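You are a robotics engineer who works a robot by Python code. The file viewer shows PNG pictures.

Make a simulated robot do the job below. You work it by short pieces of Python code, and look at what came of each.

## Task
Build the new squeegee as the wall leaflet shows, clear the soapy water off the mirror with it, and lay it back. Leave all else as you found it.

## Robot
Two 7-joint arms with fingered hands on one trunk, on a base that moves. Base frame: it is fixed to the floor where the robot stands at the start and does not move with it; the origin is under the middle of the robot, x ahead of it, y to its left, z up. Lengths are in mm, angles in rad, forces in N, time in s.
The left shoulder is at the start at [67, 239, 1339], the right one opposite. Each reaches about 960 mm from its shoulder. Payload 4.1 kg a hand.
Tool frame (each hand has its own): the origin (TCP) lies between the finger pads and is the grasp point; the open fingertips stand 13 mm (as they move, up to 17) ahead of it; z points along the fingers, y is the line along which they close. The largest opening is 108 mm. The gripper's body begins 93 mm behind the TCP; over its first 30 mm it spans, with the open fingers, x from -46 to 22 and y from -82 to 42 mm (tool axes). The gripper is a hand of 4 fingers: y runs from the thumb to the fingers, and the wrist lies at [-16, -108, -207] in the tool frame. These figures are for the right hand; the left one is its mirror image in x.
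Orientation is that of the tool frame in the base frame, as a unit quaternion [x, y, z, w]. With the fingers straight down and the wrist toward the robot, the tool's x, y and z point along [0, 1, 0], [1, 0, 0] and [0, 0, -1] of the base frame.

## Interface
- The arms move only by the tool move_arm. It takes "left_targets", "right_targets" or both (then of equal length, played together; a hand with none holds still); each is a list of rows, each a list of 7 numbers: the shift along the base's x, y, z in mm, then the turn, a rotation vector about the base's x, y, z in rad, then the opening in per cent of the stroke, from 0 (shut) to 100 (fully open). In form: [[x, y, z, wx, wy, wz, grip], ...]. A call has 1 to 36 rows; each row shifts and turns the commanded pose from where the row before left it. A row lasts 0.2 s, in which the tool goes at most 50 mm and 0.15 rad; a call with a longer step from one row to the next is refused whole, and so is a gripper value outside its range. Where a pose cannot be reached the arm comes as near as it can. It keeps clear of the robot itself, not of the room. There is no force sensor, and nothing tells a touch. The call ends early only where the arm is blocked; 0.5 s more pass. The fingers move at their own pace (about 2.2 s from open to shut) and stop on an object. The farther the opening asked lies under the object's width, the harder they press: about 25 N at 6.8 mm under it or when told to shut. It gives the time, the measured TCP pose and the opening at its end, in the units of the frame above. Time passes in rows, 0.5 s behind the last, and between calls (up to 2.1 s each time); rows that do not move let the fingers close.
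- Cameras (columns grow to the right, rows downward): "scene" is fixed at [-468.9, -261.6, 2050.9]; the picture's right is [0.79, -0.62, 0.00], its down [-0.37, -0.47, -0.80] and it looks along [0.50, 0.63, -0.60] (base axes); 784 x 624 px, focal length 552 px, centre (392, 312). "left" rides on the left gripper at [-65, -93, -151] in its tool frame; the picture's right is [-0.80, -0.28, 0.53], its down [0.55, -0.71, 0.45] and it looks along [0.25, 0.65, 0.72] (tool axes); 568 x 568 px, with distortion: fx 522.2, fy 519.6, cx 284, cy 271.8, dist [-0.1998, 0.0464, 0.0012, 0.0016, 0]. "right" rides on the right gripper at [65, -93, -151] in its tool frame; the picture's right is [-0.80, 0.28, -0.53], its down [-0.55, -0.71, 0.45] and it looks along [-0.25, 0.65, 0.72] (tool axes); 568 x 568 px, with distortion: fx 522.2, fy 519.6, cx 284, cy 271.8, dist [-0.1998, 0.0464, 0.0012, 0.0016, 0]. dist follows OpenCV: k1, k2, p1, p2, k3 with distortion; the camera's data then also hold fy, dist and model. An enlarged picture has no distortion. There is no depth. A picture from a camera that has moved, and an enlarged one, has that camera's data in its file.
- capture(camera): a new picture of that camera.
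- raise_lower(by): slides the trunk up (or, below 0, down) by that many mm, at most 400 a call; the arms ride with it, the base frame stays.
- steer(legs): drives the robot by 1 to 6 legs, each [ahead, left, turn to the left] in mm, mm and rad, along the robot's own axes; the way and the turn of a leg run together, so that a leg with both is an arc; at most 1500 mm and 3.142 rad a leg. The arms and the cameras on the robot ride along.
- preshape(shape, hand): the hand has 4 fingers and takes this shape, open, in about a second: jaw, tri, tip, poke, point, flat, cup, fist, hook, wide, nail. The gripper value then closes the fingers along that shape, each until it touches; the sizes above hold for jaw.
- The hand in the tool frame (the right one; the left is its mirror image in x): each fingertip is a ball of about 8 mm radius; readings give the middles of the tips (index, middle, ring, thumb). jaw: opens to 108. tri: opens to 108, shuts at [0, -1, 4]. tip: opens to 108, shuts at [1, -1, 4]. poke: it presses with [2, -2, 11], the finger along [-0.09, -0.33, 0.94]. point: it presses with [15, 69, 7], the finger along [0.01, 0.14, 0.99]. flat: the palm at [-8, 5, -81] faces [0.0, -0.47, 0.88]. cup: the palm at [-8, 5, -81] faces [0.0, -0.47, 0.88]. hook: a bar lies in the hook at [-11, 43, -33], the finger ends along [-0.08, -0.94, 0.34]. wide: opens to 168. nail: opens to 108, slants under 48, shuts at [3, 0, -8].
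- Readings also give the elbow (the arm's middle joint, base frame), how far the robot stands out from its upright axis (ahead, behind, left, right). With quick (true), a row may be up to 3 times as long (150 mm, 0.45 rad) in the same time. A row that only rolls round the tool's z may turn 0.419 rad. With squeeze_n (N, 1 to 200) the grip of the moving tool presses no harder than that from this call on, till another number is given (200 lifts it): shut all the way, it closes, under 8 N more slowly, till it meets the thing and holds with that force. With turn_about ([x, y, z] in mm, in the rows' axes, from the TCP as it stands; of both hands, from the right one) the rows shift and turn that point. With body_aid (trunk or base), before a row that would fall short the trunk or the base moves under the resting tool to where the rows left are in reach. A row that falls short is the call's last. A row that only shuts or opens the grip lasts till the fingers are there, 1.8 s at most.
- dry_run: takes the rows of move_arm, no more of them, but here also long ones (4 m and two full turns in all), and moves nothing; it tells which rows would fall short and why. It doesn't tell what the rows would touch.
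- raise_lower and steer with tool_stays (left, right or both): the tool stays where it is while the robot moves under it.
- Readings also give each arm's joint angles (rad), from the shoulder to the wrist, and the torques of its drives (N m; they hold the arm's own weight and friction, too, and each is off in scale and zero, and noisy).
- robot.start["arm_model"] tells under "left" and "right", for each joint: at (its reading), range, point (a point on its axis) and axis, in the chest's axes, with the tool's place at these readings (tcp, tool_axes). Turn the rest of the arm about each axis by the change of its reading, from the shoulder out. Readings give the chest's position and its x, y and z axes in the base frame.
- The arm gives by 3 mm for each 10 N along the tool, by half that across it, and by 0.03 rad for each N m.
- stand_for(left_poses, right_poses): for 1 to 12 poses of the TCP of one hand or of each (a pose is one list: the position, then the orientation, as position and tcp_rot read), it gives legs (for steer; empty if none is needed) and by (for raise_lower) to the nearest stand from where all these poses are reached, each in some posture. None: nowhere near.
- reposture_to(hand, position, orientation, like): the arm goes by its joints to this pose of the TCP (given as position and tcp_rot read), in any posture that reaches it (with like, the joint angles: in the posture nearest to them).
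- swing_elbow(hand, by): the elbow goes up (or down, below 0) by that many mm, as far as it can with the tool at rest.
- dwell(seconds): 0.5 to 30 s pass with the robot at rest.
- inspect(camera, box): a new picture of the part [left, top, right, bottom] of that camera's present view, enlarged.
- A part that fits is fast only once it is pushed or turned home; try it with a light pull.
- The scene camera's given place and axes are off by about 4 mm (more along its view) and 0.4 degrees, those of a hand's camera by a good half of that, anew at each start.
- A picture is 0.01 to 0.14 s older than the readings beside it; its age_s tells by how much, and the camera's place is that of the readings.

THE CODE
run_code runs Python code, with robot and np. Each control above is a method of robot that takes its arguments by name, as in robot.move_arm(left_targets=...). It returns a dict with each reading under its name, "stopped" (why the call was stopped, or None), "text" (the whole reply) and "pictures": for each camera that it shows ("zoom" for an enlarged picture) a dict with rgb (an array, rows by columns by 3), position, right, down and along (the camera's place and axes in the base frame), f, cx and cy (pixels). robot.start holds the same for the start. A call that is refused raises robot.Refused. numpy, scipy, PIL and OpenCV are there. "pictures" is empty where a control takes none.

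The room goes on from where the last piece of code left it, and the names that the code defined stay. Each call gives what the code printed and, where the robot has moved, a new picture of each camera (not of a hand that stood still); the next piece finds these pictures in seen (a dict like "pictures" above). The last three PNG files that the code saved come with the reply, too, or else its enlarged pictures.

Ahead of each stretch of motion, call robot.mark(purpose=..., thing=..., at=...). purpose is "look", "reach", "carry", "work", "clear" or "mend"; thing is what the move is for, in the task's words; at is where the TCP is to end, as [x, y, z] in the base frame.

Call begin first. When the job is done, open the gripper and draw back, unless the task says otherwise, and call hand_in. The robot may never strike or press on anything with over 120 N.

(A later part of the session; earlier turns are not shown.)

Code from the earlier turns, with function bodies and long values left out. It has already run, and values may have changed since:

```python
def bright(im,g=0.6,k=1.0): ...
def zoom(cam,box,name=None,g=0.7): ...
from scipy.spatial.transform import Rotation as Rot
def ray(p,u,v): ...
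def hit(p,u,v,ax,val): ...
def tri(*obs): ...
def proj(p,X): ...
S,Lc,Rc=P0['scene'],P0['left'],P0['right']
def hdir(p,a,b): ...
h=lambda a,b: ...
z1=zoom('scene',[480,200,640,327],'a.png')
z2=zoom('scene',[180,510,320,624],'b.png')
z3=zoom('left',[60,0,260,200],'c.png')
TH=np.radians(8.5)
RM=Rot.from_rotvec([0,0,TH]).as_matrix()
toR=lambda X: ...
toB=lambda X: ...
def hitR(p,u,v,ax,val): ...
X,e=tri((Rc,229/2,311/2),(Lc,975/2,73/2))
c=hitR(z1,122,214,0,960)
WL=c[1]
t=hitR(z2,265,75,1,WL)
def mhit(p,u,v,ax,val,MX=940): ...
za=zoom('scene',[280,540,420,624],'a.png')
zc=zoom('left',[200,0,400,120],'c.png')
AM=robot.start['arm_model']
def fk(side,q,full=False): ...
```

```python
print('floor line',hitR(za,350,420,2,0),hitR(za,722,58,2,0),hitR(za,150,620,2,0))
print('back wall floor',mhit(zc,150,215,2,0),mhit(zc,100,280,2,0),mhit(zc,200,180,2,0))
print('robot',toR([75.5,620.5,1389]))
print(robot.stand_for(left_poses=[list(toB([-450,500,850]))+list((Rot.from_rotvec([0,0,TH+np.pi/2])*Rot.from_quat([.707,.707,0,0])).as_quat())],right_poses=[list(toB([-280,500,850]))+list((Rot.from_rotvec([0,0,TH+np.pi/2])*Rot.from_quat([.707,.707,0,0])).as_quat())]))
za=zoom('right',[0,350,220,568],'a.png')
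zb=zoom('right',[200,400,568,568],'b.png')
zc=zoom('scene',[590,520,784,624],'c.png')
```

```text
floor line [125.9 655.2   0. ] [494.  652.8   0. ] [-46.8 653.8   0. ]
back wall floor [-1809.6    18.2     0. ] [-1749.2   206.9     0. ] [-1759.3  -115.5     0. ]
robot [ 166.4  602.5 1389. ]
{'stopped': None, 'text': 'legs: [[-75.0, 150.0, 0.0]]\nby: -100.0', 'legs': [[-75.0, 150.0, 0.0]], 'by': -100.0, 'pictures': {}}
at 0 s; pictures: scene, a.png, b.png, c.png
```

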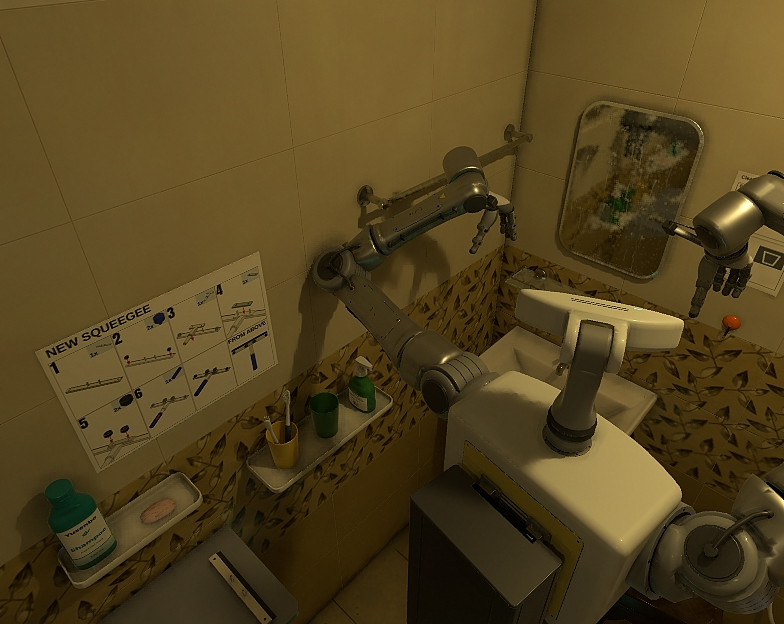

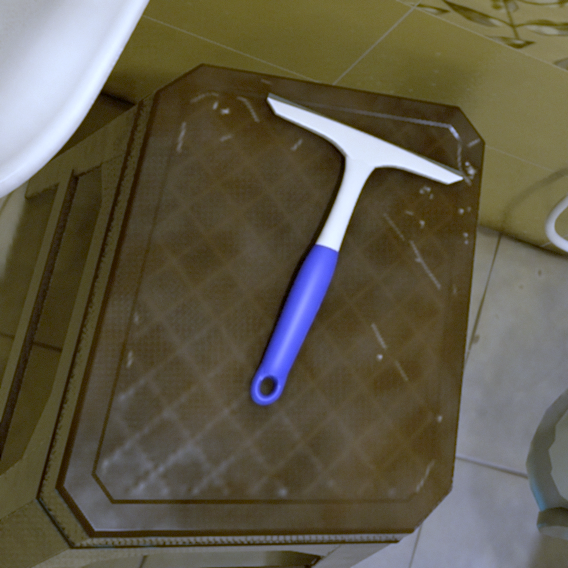

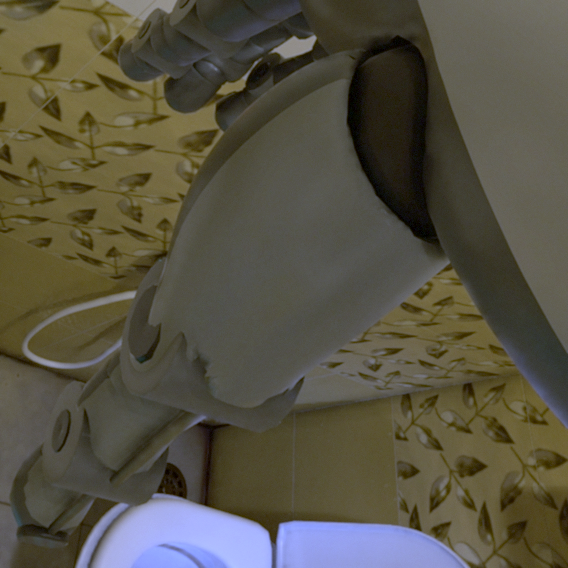

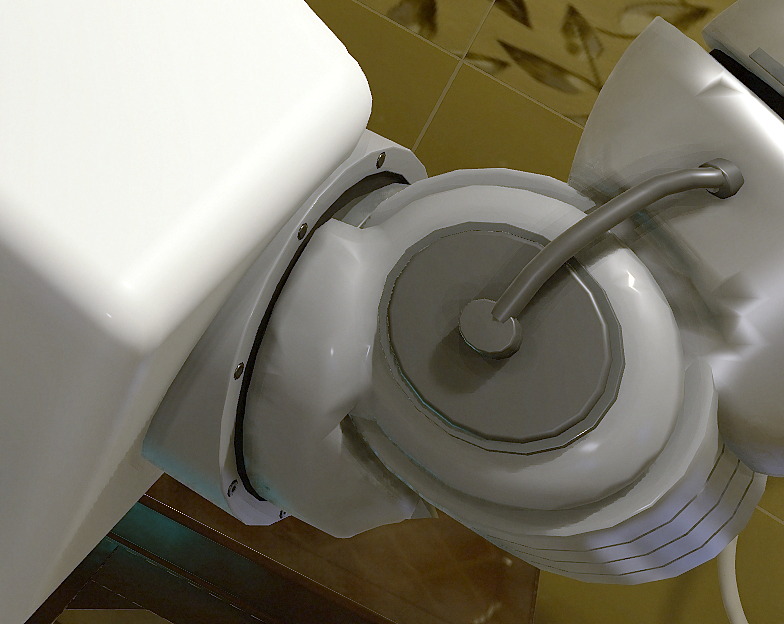

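```python
from scipy.optimize import least_squares
ST=dict(robot.start)
def chest(st=None):
    st=st or ST
    return np.array(st['chest position']),np.array(st['chest axes']).T
def ik(side,pos,R,q0,cp=None,cR=None,w=0.5):
    if cp is None: cp,cR=chest()
    p=cR.T@(np.array(pos)-cp);Rc_=cR.T@R
    rg=np.array(AM[side]['range']);q0=np.clip(q0,rg[:,0]+.03,rg[:,1]-.03)
    def f(q):
        T,A=fk(side,q);return np.r_[T-p,300*Rot.from_matrix(Rc_@A.T).as_rotvec(),w*(q-q0)]
    s=least_squares(f,q0,bounds=(rg[:,0]+.02,rg[:,1]-.02))
    return s.x,np.linalg.norm(s.fun[:6])
DOWN=np.array([[0,1,0],[1,0,0],[0,0,-1.]]).T
def Rz(deg): return Rot.from_rotvec([0,0,np.radians(deg)]).as_matrix()
def Ry(deg): return Rot.from_rotvec([0,np.radians(deg),0]).as_matrix()
def Rx(deg): return Rot.from_rotvec([np.radians(deg),0,0]).as_matrix()
np.set_printoptions(precision=2,suppress=True,linewidth=180)
rng=np.random.default_rng(0)
def sols(side,pos,R,n=25,**k):
    rg=np.array(AM[side]['range']);out=[]
    for i in range(n):
        q,e=ik(side,pos,R,rng.uniform(rg[:,0],rg[:,1]),w=0.02,**k)
        if e<2:
            T,A,pts,_=fk(side,q,True);out.append((q,pts[3],np.min(np.minimum(q-rg[:,0],rg[:,1]-q))))
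    return sorted(out,key=lambda t:t[1][2])
for side,pos in (('right',[550,-120,830]),('left',[500,200,830])):
    print(side)
    for q,e,m in sols(side,pos,DOWN): print(q,e,round(m,2))
r=robot.dry_run(left_targets=[[-80,-280,-250,0,0,0,100]],right_targets=[[-200,-270,-280,0,0,0,100]]);print(r)
```

```text
right
[ 0.03 -0.27 -0.21  1.77 -0.37 -1.2   0.16] [ 108.23 -133.72 -366.27] 0.13
[ 0.03 -0.38 -0.1   1.76 -0.41 -1.17  0.03] [ 108.8   -95.61 -352.7 ] 0.02
[ 0.32  0.48 -0.94  1.85 -0.03 -1.31  1.11] [ 212.24 -389.3  -325.16] 0.66
[ 0.52  0.64 -1.22  1.88  0.05 -1.28  1.41] [ 269.91 -431.16 -269.72] 0.64
[ 0.58  0.68 -1.31  1.88  0.07 -1.26  1.5 ] [ 288.04 -438.44 -250.53] 0.63
[ 0.63  0.69 -1.01  1.81 -2.84  1.25 -1.96] [ 306.5  -440.9  -232.08] 0.02
[ 0.63  0.69 -1.01  1.81 -2.84  1.25 -1.96] [ 306.5  -440.9  -232.08] 0.02
[ 0.63  0.69 -1.01  1.81 -2.84  1.25 -1.96] [ 306.5  -440.9  -232.08] 0.02
[ 1.04  0.74 -1.56  1.79 -2.73  1.13 -1.49] [ 396.27 -420.48 -122.29] 0.14
[ 1.16  0.71 -1.71  1.78 -2.7   1.09 -1.36] [ 417.64 -401.35  -92.1 ] 0.16
[ 1.44  0.57 -2.43  1.89  0.16 -0.99  2.57] [ 455.45 -337.83  -26.05] 0.14
left
[ 0.09  0.57 -0.77  2.01 -0.05 -1.25  0.96] [ 125.73  425.35 -328.41] 0.5
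[ 0.14  0.65 -0.85  2.02 -0.03 -1.24  1.06] [ 143.01  446.71 -311.66] 0.49
[ 0.47  0.9  -1.32  2.04 -0.   -1.18  1.54] [ 235.16  504.93 -219.74] 0.48
[ 0.64  0.94 -1.17  1.98 -2.83  1.15 -1.78] [ 283.37  507.46 -172.76] 0.03
[ 0.74  0.96 -1.66  2.04 -0.01 -1.14  1.83] [ 295.2   507.11 -158.91] 0.47
[ 0.8   0.96 -1.74  2.04 -0.01 -1.13  1.89] [ 307.8   504.37 -146.12] 0.47
[ 0.8   0.97 -1.74  2.04 -0.01 -1.13  1.9 ] [ 308.19  504.26 -145.72] 0.47
[ 0.98  0.95 -1.97  2.04 -0.02 -1.1   2.09] [ 345.54  489.   -107.75] 0.48
[ 0.99  0.95 -1.98  2.04 -0.02 -1.1   2.09] [ 347.02  488.17 -106.24] 0.48
[ 1.    0.95 -2.    2.04 -0.02 -1.1   2.11] [ 349.51  486.71 -103.7 ] 0.48
[ 1.22  0.86 -1.92  1.97 -2.84  1.06 -1.16] [401.33 441.61 -52.33] 0.03
[ 1.29  0.82 -2.02  1.97 -2.84  1.05 -1.06] [416.38 421.92 -36.71] 0.02
[ 1.35  0.78 -2.47  2.02 -0.06 -1.04  2.56] [422.44 413.01 -28.94] 0.1
{'stopped': None, 'text': 'left hand would fall short: row 1 (row 1: joint 4 at its end (1 is at the shoulder); short by 249.0 mm and 0.0 rad; the last pose is in reach with the trunk moved by -100.0 mm; with body_aid the robot looks for a place from which the rows are in reach)\nright hand would fall short: row 1 (row 1: joint 4 at its end (1 is at the shoulder); short by 106.0 mm and 0.0 rad; the last pose is in reach with the trunk moved by -100.0 mm; with body_aid the robot looks for a place from which the rows are in reach)\nleft fingertips at the last pose, as now bent (base frame): [[423.0, 218.0, 1132.0], [423.0, 237.0, 1132.0], [424.0, 255.0, 1137.0], [301.0, 234.0, 1134.0]]\nright fingertips at the last pose, as now bent (base frame): [[419.0, -207.0, 1135.0], [420.0, -226.0, 1135.0], [420.0, -244.0, 1139.0], [297.0, -223.0, 1138.0]]', 'left hand would fall short': 'row 1 (row 1: joint 4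 at its end (1 is at the shoulder); short by 249.0 mm and 0.0 rad; the last pose is in reach with the trunk moved by -100.0 mm; with body_aid the robot looks for a place from which the rows are in reach)', 'right hand would fall short': 'row 1 (row 1: joint 4 at its end (1 is at the shoulder); short by 106.0 mm and 0.0 rad; the last pose is in reach with the trunk moved by -100.0 mm; with body_aid the robot looks for a place from which the rows are in reach)', 'left fingertips at the last pose, as now bent (base frame)': [[423.0, 218.0, 1132.0], [423.0, 237.0, 1132.0], [424.0, 255.0, 1137.0], [301.0, 234.0, 1134.0]], 'right fingertips at the last pose, as now bent (base frame)': [[419.0, -207.0, 1135.0], [420.0, -226.0, 1135.0], [420.0, -244.0, 1139.0], [297.0, -223.0, 1138.0]], 'pictures': {}}
at 0 s; pictures: scene
```

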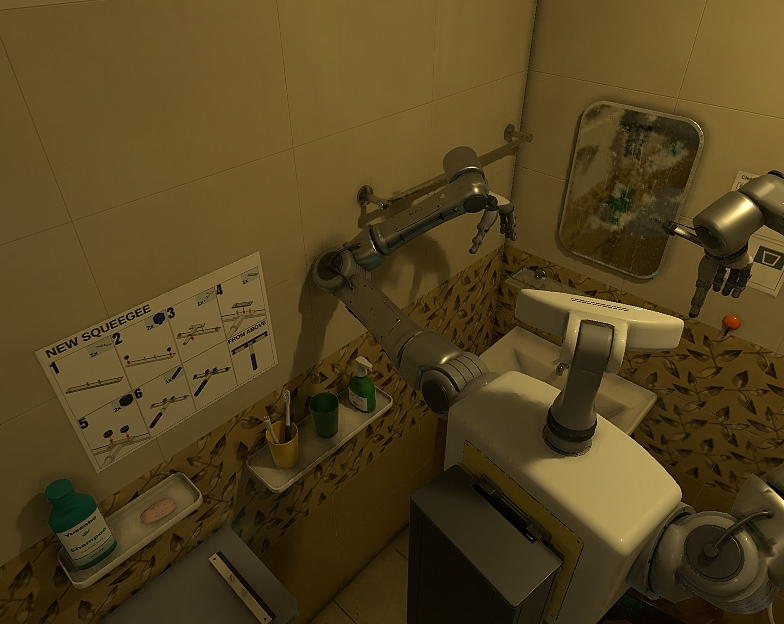

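```python
pos=np.array([450,250,1060.]);R=Rz(-35)@DOWN
S_=sols('left',pos,R,n=30)
for q,e,m in S_: print(q,e,round(m,2))
q0=np.array(ST['left_joint angles'])
q1,e=ik('left',pos,R,np.array([0.2,0.9,-0.3,2.2,0.5,-1.4,0.8]));print(q1,e)
cp,cR=chest()
for s in np.linspace(0,1,11):
    T,A,pts,_=fk('left',q0+(q1-q0)*s,True);print(round(s,1),toR(cp+cR@pts[3]),toR(cp+cR@pts[5]),toR(cp+cR@T))
```

```text
[ 0.18  0.57  0.21  2.26 -2.18  1.77  2.98] [ 166.27  446.91 -305.19] 0.02
[ 0.51  1.43 -0.62  2.25 -1.95  0.91 -2.77] [187.87 601.31 -34.81] 0.24
[ 0.61  1.47 -0.75  2.26 -1.95  0.85 -2.73] [193.92 601.31 -11.71] 0.26
[ 1.15  1.56 -1.4   2.28 -2.02  0.64 -2.55] [220.18 588.35  67.93] 0.24
[ 1.66  1.54 -2.36  2.49  0.15 -0.52  1.46] [234.9  570.42 121.52] 0.02
[ 1.66  1.54 -2.36  2.49  0.15 -0.52  1.46] [234.9  570.42 121.52] 0.02
[ 1.66  1.52 -1.99  2.28 -2.15  0.49 -2.32] [247.21 562.61 128.88] 0.23
[ 1.73  1.5  -2.08  2.29 -2.19  0.47 -2.27] [252.87 556.06 139.92] 0.23
[-0.96  2.55  0.6   2.24 -2.51  0.27 -1.67] [269.67 471.53 214.54] 0.02
[ 2.13  1.22 -2.55  2.37 -2.79  0.4  -1.44] [305.66 475.69 223.86] 0.02
[ 0.21  0.32  0.04  2.49  0.73 -1.99 -0.02] 18.80770037383056
0.0 [ 168.83  602.37 1384.95] [ 406.33  467.33 1594.  ] [ 511.09  435.63 1386.99]
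0.1 [ 168.54  605.32 1333.32] [ 412.32  487.34 1545.5 ] [ 511.16  456.75 1335.44]
0.2 [ 170.78  600.74 1281.52] [ 418.9   496.6  1495.88] [ 510.84  464.98 1282.86]
0.3 [ 175.37  588.62 1230.73] [ 425.85  495.12 1447.12] [ 510.6   460.6  1231.59]
0.4 [ 182.    569.13 1182.1 ] [ 432.73  483.34 1401.17] [ 510.6   444.37 1183.8 ]
0.5 [ 190.24  542.58 1136.72] [ 438.96  462.13 1359.8 ] [ 510.73  417.46 1141.43]
0.6 [ 199.6   509.46 1095.6 ] [ 443.85  432.78 1324.51] [ 510.7   381.35 1106.07]
0.7 [ 209.48  470.41 1059.65] [ 446.67  396.89 1296.47] [ 510.    337.75 1078.93]
0.8 [ 219.24  426.21 1029.63] [ 446.69  356.34 1276.43] [ 508.04  288.57 1060.85]
0.9 [ 228.23  377.76 1006.14] [ 443.29  313.16 1264.69] [ 504.16  235.8  1052.23]
1.0 [235.76 326.08 989.61] [ 435.98  269.44 1261.08] [ 497.72  181.45 1053.05]
at 0 s; pictures: none, as the robot has not moved
```

```python
LOG=[]
def upd(r):
    global ST
    ST.update({k:v for k,v in r.items() if k not in('pictures',)})
    if r.get('stopped'): print('STOPPED',r['stopped'])
    LOG.append({k:v for k,v in r.items() if k not in('pictures',)})
    return r
d=toB([-440,-110,0]);print(d)
robot.mark(purpose='reach',thing='parts of the new squeegee',at=[float(559.8+d[0]),float(54.9+d[1]),1418.])
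r=upd(robot.steer(legs=[[float(d[0]),float(d[1]),0.0]]));print(r['text'])
```

```text
[-418.91 -173.83    0.  ]
clock: 2.9
left_position: [23.8, 337.2, 1382.9]
left_tcp_rot: [0.707, 0.708, -0.002, -0.001]
left_finger_gap: 107.5
left_shape: jaw
left_fingertips: [[-8.9, 60.8, 5.1], [10.0, 61.4, 3.8], [27.9, 62.4, -0.4], [8.1, -60.9, 2.1]]
left_joint angles: [-0.152, 1.635, 0.874, 2.128, 1.677, -1.6, 0.574]
left_joint torques: [6.52, 15.14, 10.14, -0.94, -1.69, 1.17, 0.1]
left_elbow: [-343.6, 447.1, 1388.6]
right_position: [139.9, -115.5, 1417.7]
right_tcp_rot: [0.707, 0.707, -0.002, -0.001]
right_finger_gap: 107.8
right_shape: jaw
right_fingertips: [[8.7, 61.0, 3.7], [-10.0, 61.1, 4.1], [-27.7, 61.6, -0.4], [-6.2, -60.4, 1.8]]
right_joint angles: [2.224, 0.724, -1.485, 1.52, -1.48, 1.436, -1.866]
right_joint torques: [20.99, 8.35, 7.87, -5.3, 0.0, -0.18, 0.06]
right_elbow: [-46.8, -459.0, 1622.4]
trunk travel left (down, up): [-845.0, 95.0]
robot x, y, heading: [-419.8, -170.0, 0.004]
stands out: [645.0, 289.0, 697.0, 351.0]
chest position: [-416.2, -168.7, 1338.4]
chest axes: [[1.0, 0.0005, -0.0047], [-0.0005, 1.0, -0.0029], [0.0047, 0.0029, 1.0]]
at 3 s; pictures: scene, right, left
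```

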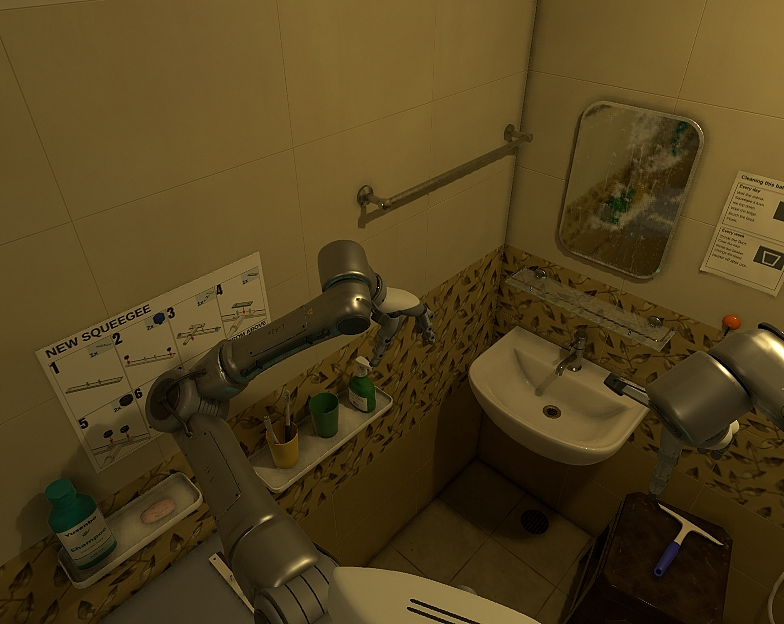

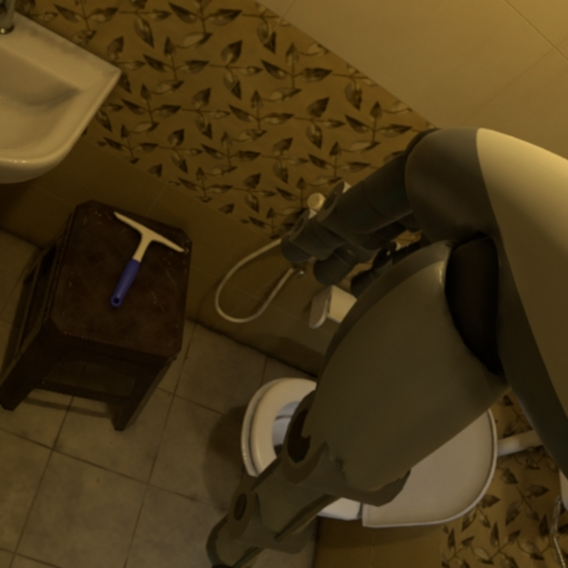

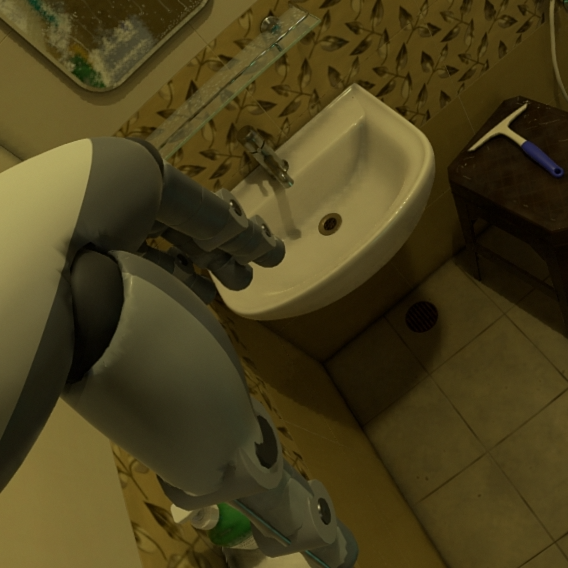

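```python
P1=dict(seen)
zn=zoom('scene',[680,160,784,300],'a.png')
zm0=zoom('scene',[520,90,750,290],'b.png')
zs=zoom('scene',[450,250,700,470],'c.png')
pos=np.array([480,250,980.]);R=Rz(-25)@DOWN
cp=np.array([5,0,1338.]);cR=np.eye(3)
for q,e,m in sols('left',pos,R,n=30,cp=cp,cR=cR): print(q,e,round(m,2))
```

```text
[ 0.13 -0.07  0.12  2.35  0.24 -1.89 -0.38] [ 147.12  213.36 -374.22] 0.12
[ 0.16 -0.13  0.58  2.23 -2.78  1.9   2.34] [ 154.63  202.63 -371.82] 0.08
[ 0.08  0.22  0.31  2.18 -2.55  1.73  2.73] [ 128.38  330.36 -366.48] 0.27
[ 0.2  -0.2   0.65  2.24 -2.84  1.92  2.24] [ 163.55  175.15 -366.2 ] 0.02
[ 0.06  0.62 -0.29  2.4   0.53 -1.5   0.29] [ 118.71  450.24 -313.99] 0.12
[ 0.22  1.1  -0.7   2.4   0.52 -1.13  0.74] [ 157.68  564.33 -178.58] 0.11
[ 0.24  1.08 -0.38  2.14 -2.24  1.12 -2.79] [ 168.02  563.47 -174.89] 0.22
[ 0.31  1.19 -0.83  2.4   0.49 -1.05  0.86] [ 172.26  577.68 -142.96] 0.11
[ 0.65  1.36 -1.3   2.39  0.34 -0.85  1.17] [214.14 589.51 -56.15] 0.12
[ 0.73  1.38 -1.41  2.39  0.3  -0.82  1.23] [222.86 588.55 -40.27] 0.13
[ 1.73 -0.38  2.32  2.18 -0.69 -1.57 -2.07] [398.67   7.06 -12.05] 0.02
[ 0.92  1.39 -1.28  2.18 -2.33  0.74 -2.26] [250.6  579.4   -5.11] 0.34
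[ 1.76 -0.35  2.37  2.17 -0.7  -1.54 -2.11] [404.4   13.56   0.51] 0.05
[ 1.17  1.39 -1.58  2.19 -2.42  0.68 -2.08] [274.71 566.49  33.75] 0.32
[ 1.23  1.4  -2.03  2.34  0.04 -0.68  1.62] [270.18 568.88  35.43] 0.18
[ 1.86 -0.19  2.55  2.16 -0.77 -1.42 -2.27] [425.61  48.99  52.03] 0.02
[ 1.86 -0.19  2.55  2.16 -0.77 -1.42 -2.27] [425.61  48.99  52.03] 0.02
[ 1.44  1.35 -2.3   2.3  -0.11 -0.63  1.85] [295.  550.2  69.1] 0.21
[ 1.73  1.19 -2.27  2.25 -2.82  0.6  -1.4 ] [347.02 492.15 129.36] 0.05
at 3 s; pictures: a.png, b.png, c.png
```

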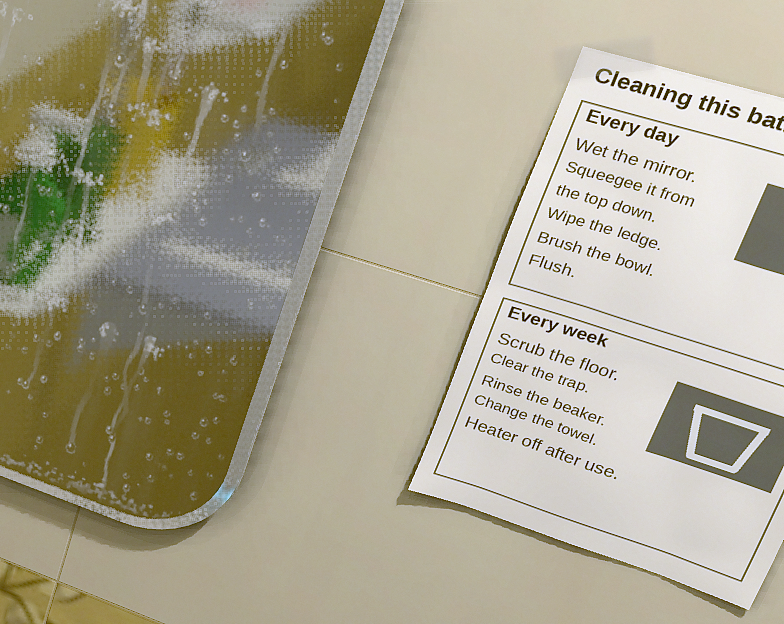

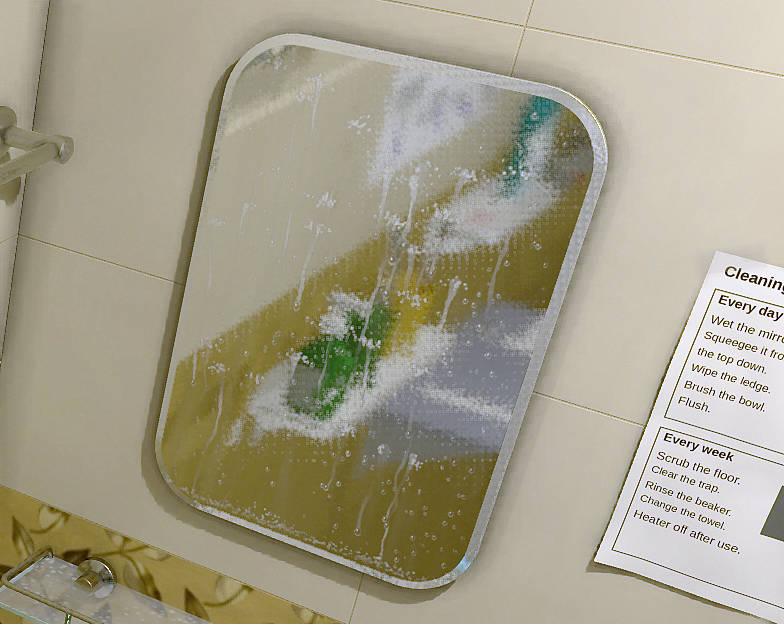

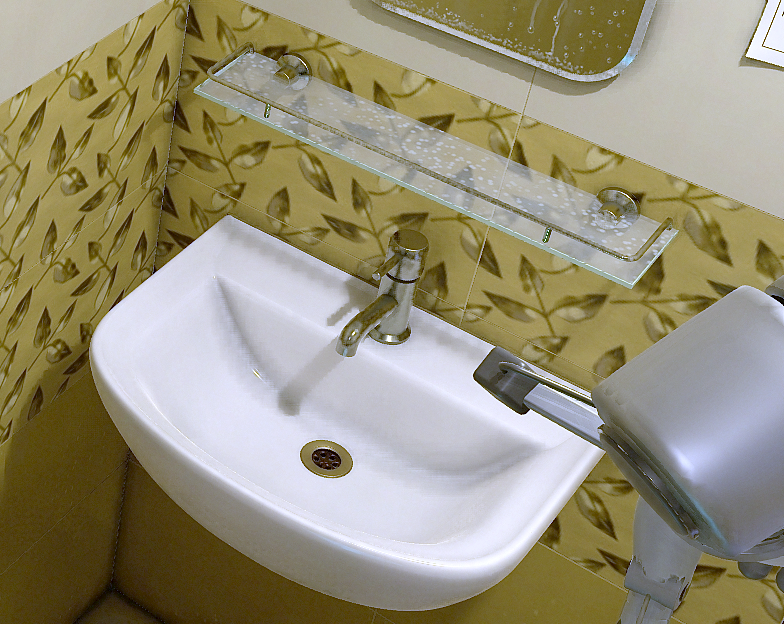

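```python
x,y,hd=ST['robot x, y, heading']
pos=np.array([x,y,0])+Rz(np.degrees(hd))@np.array([500,220,990.]);R=Rz(-25)@DOWN
q1,e=ik('left',pos,R,np.array([0.1,0.7,-0.35,2.3,0.53,-1.45,0.35]));print(q1,e)
q0=np.array(ST['left_joint angles']);cp,cR=chest()
for s in np.linspace(0,1,6):
    T,A,pts,_=fk('left',q0+(q1-q0)*s,True);print(round(s,1),toR(cp+cR@pts[3]),toR(cp+cR@pts[5]),toR(cp+cR@T))
robot.mark(purpose='reach',thing='parts of the new squeegee',at=[float(v) for v in pos])
r=upd(robot.reposture_to(hand='left',position=pos.tolist(),orientation=Rot.from_matrix(R).as_quat().tolist(),like=q1.tolist()));print(r['text'])
if not r['stopped']:
    end=np.array([x,y,0])+Rz(98.5)@np.array([500,220,990.])
    robot.mark(purpose='reach',thing='parts of the new squeegee',at=end.tolist())
    r=upd(robot.steer(legs=[[0,0,float(TH+np.pi/2-ST['robot x, y, heading'][2])]]));print(r['text'])
```

```text
[ 0.17  0.65 -0.4   2.37  0.51 -1.51  0.4 ] 0.00021189197203329537
0.0 [-273.61  494.86 1384.89] [ -35.12  360.36 1593.16] [  69.19  328.3  1385.98]
0.2 [-269.3   495.42 1303.73] [  -3.52  380.38 1489.38] [  91.14  353.42 1276.91]
0.4 [-259.18  477.18 1223.55] [  20.52  360.29 1385.45] [ 104.27  332.03 1168.62]
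0.6 [-244.76  440.5  1149.21] [  33.12  302.1  1295.16] [ 109.66  266.25 1076.78]
0.8 [-228.25  387.12 1085.14] [  29.33  214.81 1230.09] [ 105.15  164.42 1014.35]
1.0 [-212.25  320.06 1034.88] [   4.81  112.98 1196.99] [ 86.15  39.71 989.99]
clock: 5.9
left_position: [78.7, 51.8, 989.6]
left_tcp_rot: [0.843, 0.537, 0.001, -0.001]
left_finger_gap: 107.7
left_shape: jaw
left_fingertips: [[-8.9, 60.8, 5.1], [9.7, 61.8, 4.2], [27.9, 62.4, -0.4], [8.1, -60.9, 2.1]]
left_joint angles: [0.171, 0.661, -0.414, 2.377, 0.51, -1.504, 0.415]
left_joint torques: [10.02, 7.64, 6.9, 6.28, -1.7, 1.13, 0.13]
left_elbow: [-257.3, 288.3, 1042.0]
right_position: [138.0, -116.1, 1418.3]
right_tcp_rot: [0.707, 0.707, -0.001, 0.0]
right_finger_gap: 107.8
right_shape: jaw
right_fingertips: [[8.7, 61.0, 3.7], [-10.0, 61.1, 4.1], [-27.7, 61.6, -0.4], [-6.2, -60.4, 1.8]]
right_joint angles: [2.225, 0.721, -1.487, 1.522, -1.48, 1.436, -1.861]
right_joint torques: [20.01, 7.36, 7.44, -5.63, -0.13, -0.24, 0.06]
right_elbow: [-46.2, -459.4, 1621.8]
trunk travel left (down, up): [-845.0, 95.0]
robot x, y, heading: [-419.7, -170.0, 0.004]
stands out: [642.0, 289.0, 543.0, 353.0]
chest position: [-418.0, -171.7, 1338.5]
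chest axes: [[1.0, 0.0004, -0.0034], [-0.0004, 1.0, -0.0011], [0.0034, 0.0011, 1.0]]
clock: 10.3
left_position: [-709.8, 294.9, 989.9]
left_tcp_rot: [0.152, 0.988, -0.001, 0.0]
left_finger_gap: 107.7
left_shape: jaw
left_fingertips: [[-8.9, 60.8, 5.1], [9.7, 61.8, 4.2], [27.9, 62.4, -0.4], [8.1, -60.9, 2.1]]
left_joint angles: [0.171, 0.66, -0.412, 2.375, 0.513, -1.503, 0.415]
left_joint torques: [9.73, 7.04, 7.0, 6.6, -1.57, 1.21, 0.12]
left_elbow: [-903.0, -72.2, 1042.0]
right_position: [-550.6, 376.1, 1418.9]
right_tcp_rot: [-0.065, 0.998, -0.001, 0.0]
right_finger_gap: 107.8
right_shape: jaw
right_fingertips: [[8.7, 61.0, 3.7], [-10.0, 61.1, 4.1], [-27.7, 61.6, -0.4], [-6.2, -60.4, 1.8]]
right_joint angles: [2.225, 0.723, -1.487, 1.522, -1.48, 1.436, -1.861]
right_joint torques: [19.88, 8.37, 7.48, -5.52, -0.14, -0.3, 0.07]
right_elbow: [-189.4, 234.2, 1624.0]
trunk travel left (down, up): [-846.0, 94.0]
robot x, y, heading: [-426.4, -173.0, 1.702]
stands out: [642.0, 289.0, 543.0, 352.0]
chest position: [-425.0, -167.5, 1339.4]
chest axes: [[-0.1313, 0.9913, -0.0033], [-0.9913, -0.1313, -0.0014], [-0.0019, 0.0031, 1.0]]
at 10 s; pictures: scene, right, left
```

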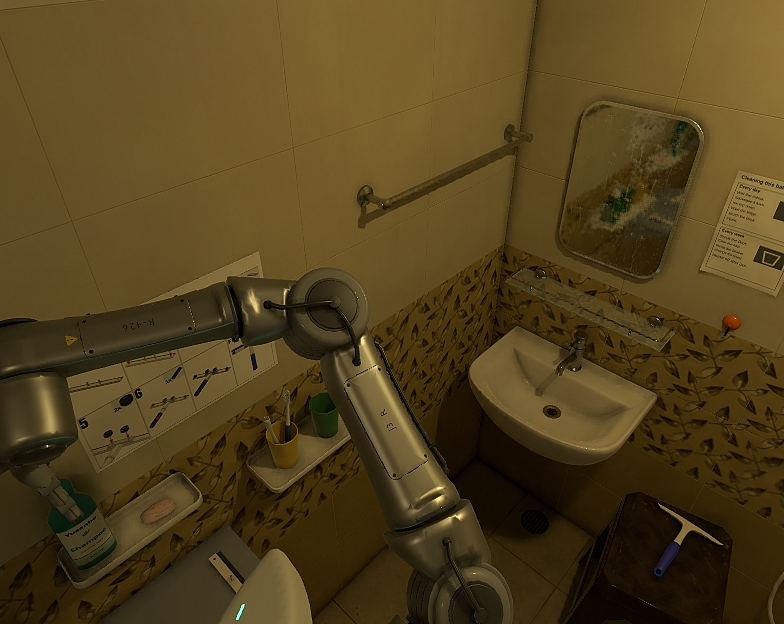

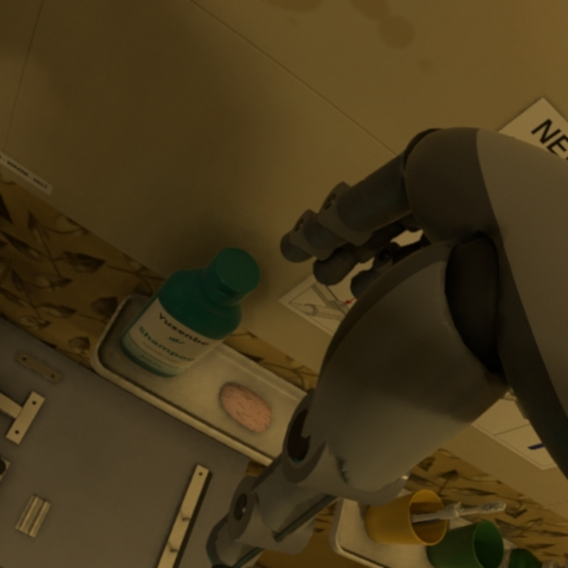

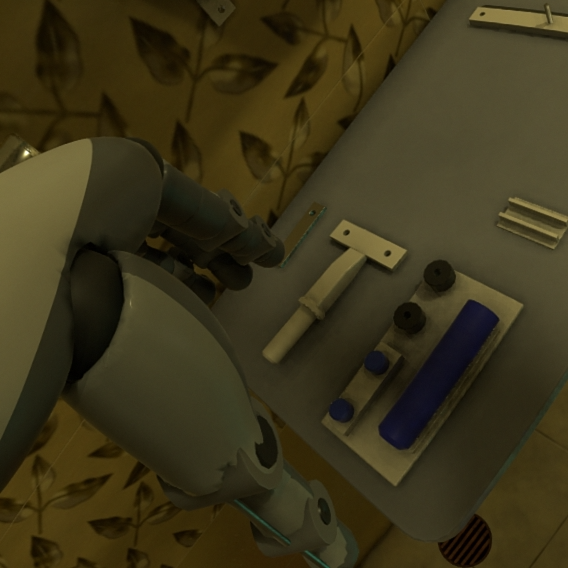

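```python
P2=dict(seen)
zL1=zoom('left',[310,245,535,495],'a.png')
zL2=zoom('left',[245,185,425,375],'b.png')
zR1=zoom('right',[0,335,235,568],'c.png')
```

```text
at 10 s; pictures: a.png, b.png, c.png
```

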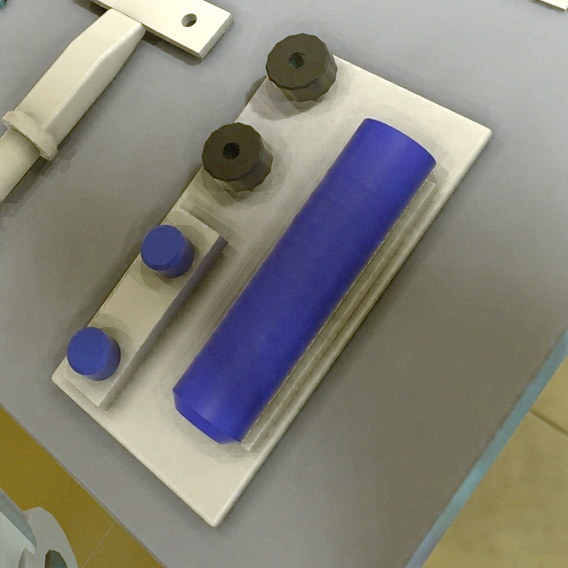

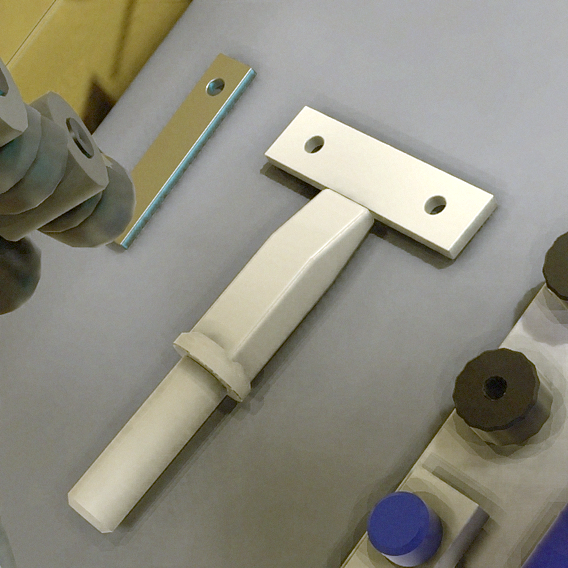

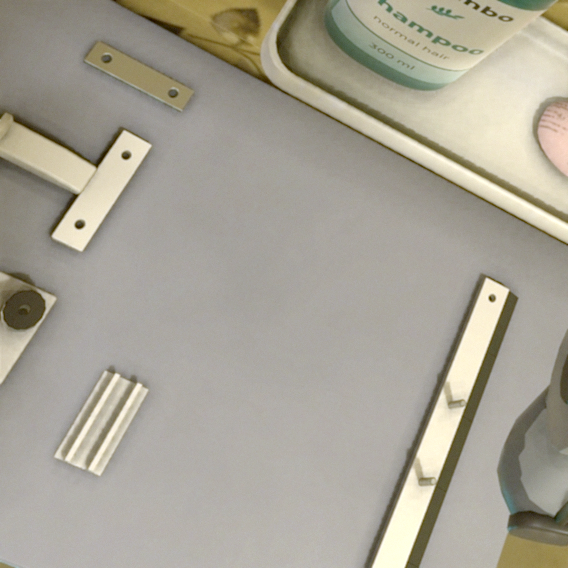

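```python
zL3=zoom('left',[473,175,568,270],'a.png')
zL4=zoom('left',[460,0,568,100],'b.png')
zL5=zoom('left',[375,245,475,345],'c.png')
```

```text
at 10 s; pictures: a.png, b.png, c.png
```

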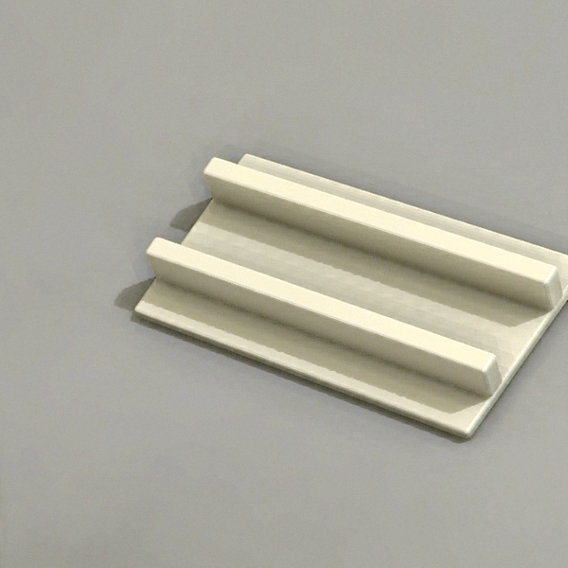

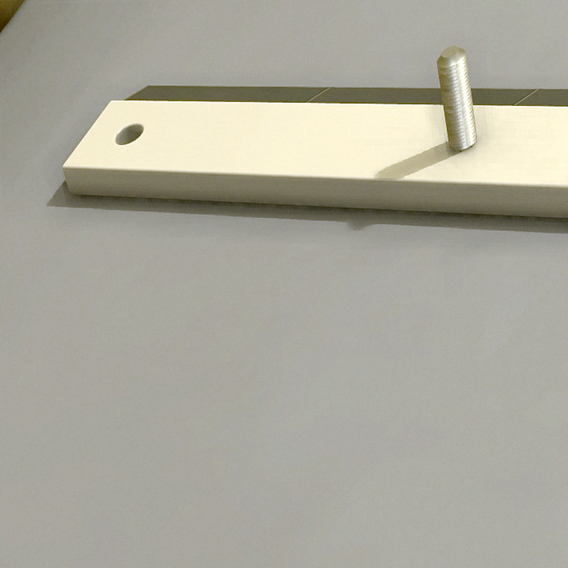

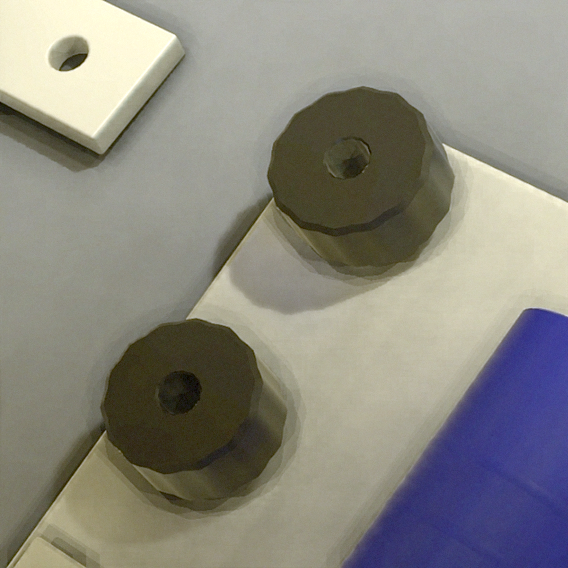

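```python
def zat(cam,X,name=None,half=None,g=0.7,base=None):
    p=base or robot.capture(camera=cam)['pictures'][cam]
    u,v=proj(p,toB(X))
    W,H=(784,624) if cam=='scene' else (568,568)
    hw=half or W/12;hh=hw*H/W
    u=min(max(u,hw),W-hw);v=min(max(v,hh),H-hh)
    z=zoom(cam,[float(u-hw),float(v-hh),float(u+hw),float(v+hh)],name,g);z['cam']=cam;z['st']=dict(ST)
    return z
def triR(*obs):
    X,e=tri(*obs);return toR(X),e
for n,o in dict(neckA=((zL2,314,144),(zR1,126,155)),neckB=((zL2,435,205),(zR1,79,225)),plateA=((zL2,215,87),(zR1,173,93)),nut1=((zL5,347,158),(zR1,23,310)),hole1=((zL4,129,134),(zR1,492,298),(z2,197,267)),
  stud1=((zL4,452,52),(zR1,462,403),(z2,290,360)),railc=((zL4,64,166),(zR1,484,276),(z2,164,269)),crad=((zL3,469,436),(zR1,56,457)),trayc=((zL1,336,55),(zR1,57,297))).items():
    print(n,*triR(*o))
zR2=zat('right',[-590,560,800],'a.png')
zR3=zat('right',[-280,560,800],'b.png')
zL6=zat('left',[-590,530,800],'c.png')
```

```text
neckA [-558.6  576.   806.4] [0.79 0.79]
neckB [-558.76  527.26  807.08] [0.52 0.52]
plateA [-555.76  625.58  804.25] [0.79 0.79]
nut1 [-558.15  472.03  820.54] [0.53 0.53]
hole1 [-283.54  602.19  799.46] [3.25 3.48 4.75]
stud1 [-282.88  526.25  819.29] [3.55 3.92 4.84]
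railc [-294.43  612.61  799.55] [3.45 4.94 5.69]
crad [-498.33  416.48  798.69] [0.07 0.07]
trayc [-541.48  489.25  775.43] [5.77 5.77]
at 10 s; pictures: a.png, b.png, c.png
```

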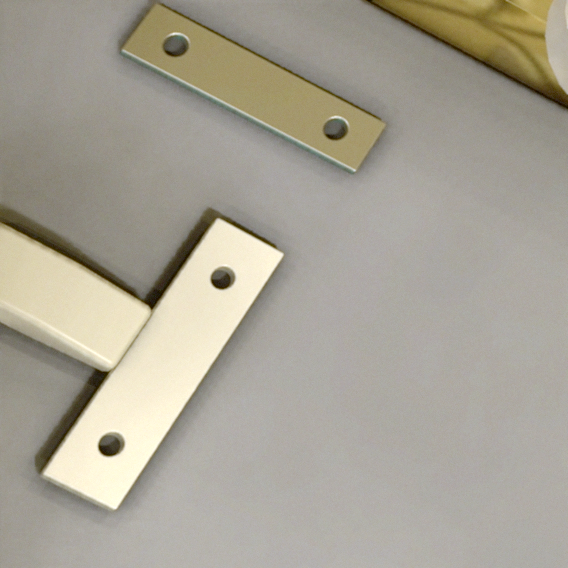

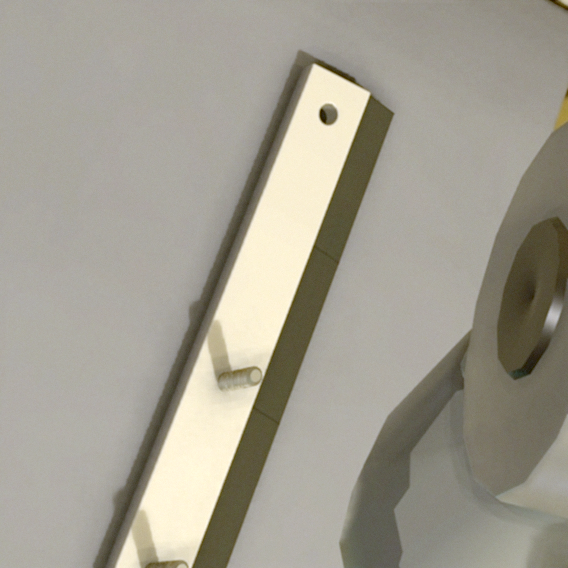

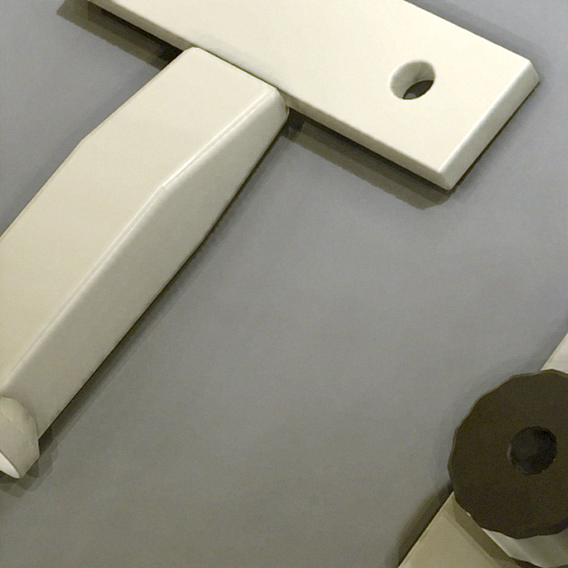

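```python
za=zoom('scene',[45,455,215,600],'a.png')
zb=zoom('right',[80,280,320,480],'b.png')
zc=zoom('scene',[0,330,170,560],'c.png')
```

```text
at 10 s; pictures: a.png, b.png, c.png
```

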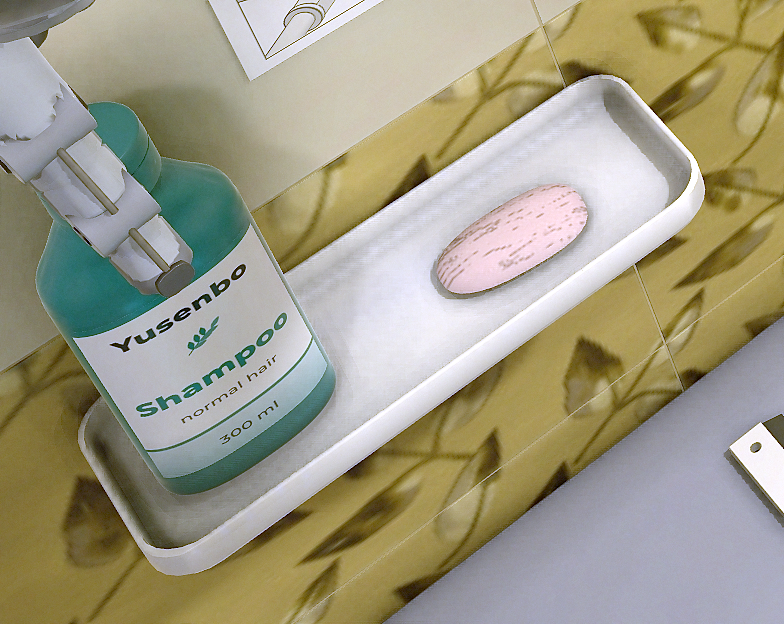

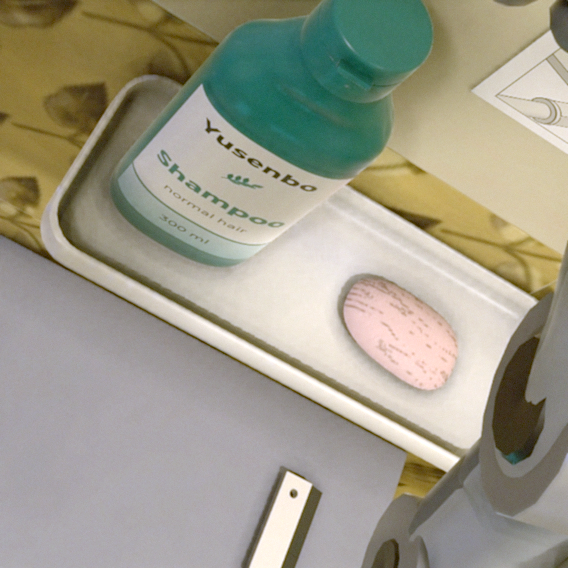

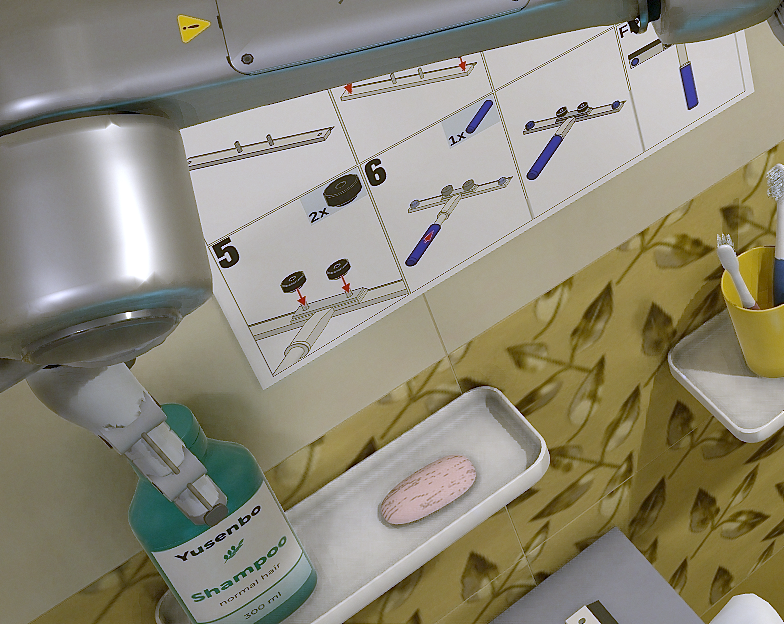

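```python
print('leaflet',*triR((za,250,80),(zb,471,91)))
print('label',*triR((za,74,338),(zb,202,85)))
print('soap',*triR((za,512,238),(zb,400,333)))
print('shelf FL',*triR((za,160,548),(zb,50,222)))
print('shelf BL',*triR((za,82,418),(zb,140,76)))
for H in (1050,1060,1070):
    print(H,'front rim',hitR(za,400,390,2,H),hitR(za,660,215,2,H),hitR(zb,250,348,2,H),'right end',hitR(za,660,112,2,H),'left',hitR(za,105,490,2,H),hitR(zb,80,150,2,H))
print('table back edge',hitR(zR2,370,0,2,799),hitR(zR2,568,105,2,799),hitR(zL2,190,0,2,799),hitR(zL2,100,128,2,799),hitR(z2,265,75,2,799),hitR(z2,0,277,2,799))
print('table right',hitR(zb,406,452,2,799),hitR(zb,392,500,2,799),hitR(z2,440,260,2,799))
print('table front',hitR(zL1,568,330,2,799),hitR(zL1,405,568,2,799),'left',hitR(zL1,0,400,2,799),hitR(zL1,180,568,2,799))
print('shelfB',*triR((zc,670,355),(P2['right'],338,500)),*triR((zc,748,432),(P2['right'],332,545)))
print(hitR(zc,748,436,2,975),hitR(zc,670,355,2,975))
```

```text
leaflet [-405.5   684.05 1165.02] [0.87 0.87]
label [-510.87  623.47 1148.49] [1.34 1.34]
soap [-345.4   627.01 1034.43] [0.77 0.77]
shelf FL [-527.   579.6 1055.9] [3.55 3.55]
shelf BL [-526.73  675.61 1041.98] [3.45 3.45]
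1050 front rim [-420.01  579.83 1050.  ] [-292.36  575.09 1050.  ] [-421.25  574.22 1050.  ] right end [-261.29  627.72 1050.  ] left [-529.54  628.59 1050.  ] [-535.91  618.85 1050.  ]
1060 front rim [-420.83  572.14 1060.  ] [-294.45  567.45 1060.  ] [-423.86  570.13 1060.  ] right end [-263.7   619.56 1060.  ] left [-529.27  620.41 1060.  ] [-536.31  613.9  1060.  ]
1070 front rim [-421.65  564.46 1070.  ] [-296.55  559.82 1070.  ] [-426.47  566.04 1070.  ] right end [-266.11  611.39 1070.  ] left [-529.    612.24 1070.  ] [-536.72  608.95 1070.  ]
table back edge [-568.61  665.1   799.  ] [-504.38  665.57  799.  ] [-530.31  665.11  799.  ] [-583.89  663.03  799.  ] [-208.72  655.79  799.  ] [-341.65  656.2   799.  ]
table right [-217.83  664.52  799.  ] [-216.47  629.64  799.  ] [-206.7   524.02  799.  ]
table front [-587.57  364.8   799.  ] [-668.12  364.88  799.  ] left [-713.47  501.99  799.  ] [-711.55  415.17  799.  ]
shelfB [-150.1   600.79 1006.62] [19.7 19.7] [-116.16  548.33  943.84] [3.19 3.19]
[-126.96  527.31  975.  ] [-123.03  644.99  975.  ]
at 10 s; pictures: none, as the robot has not moved
```

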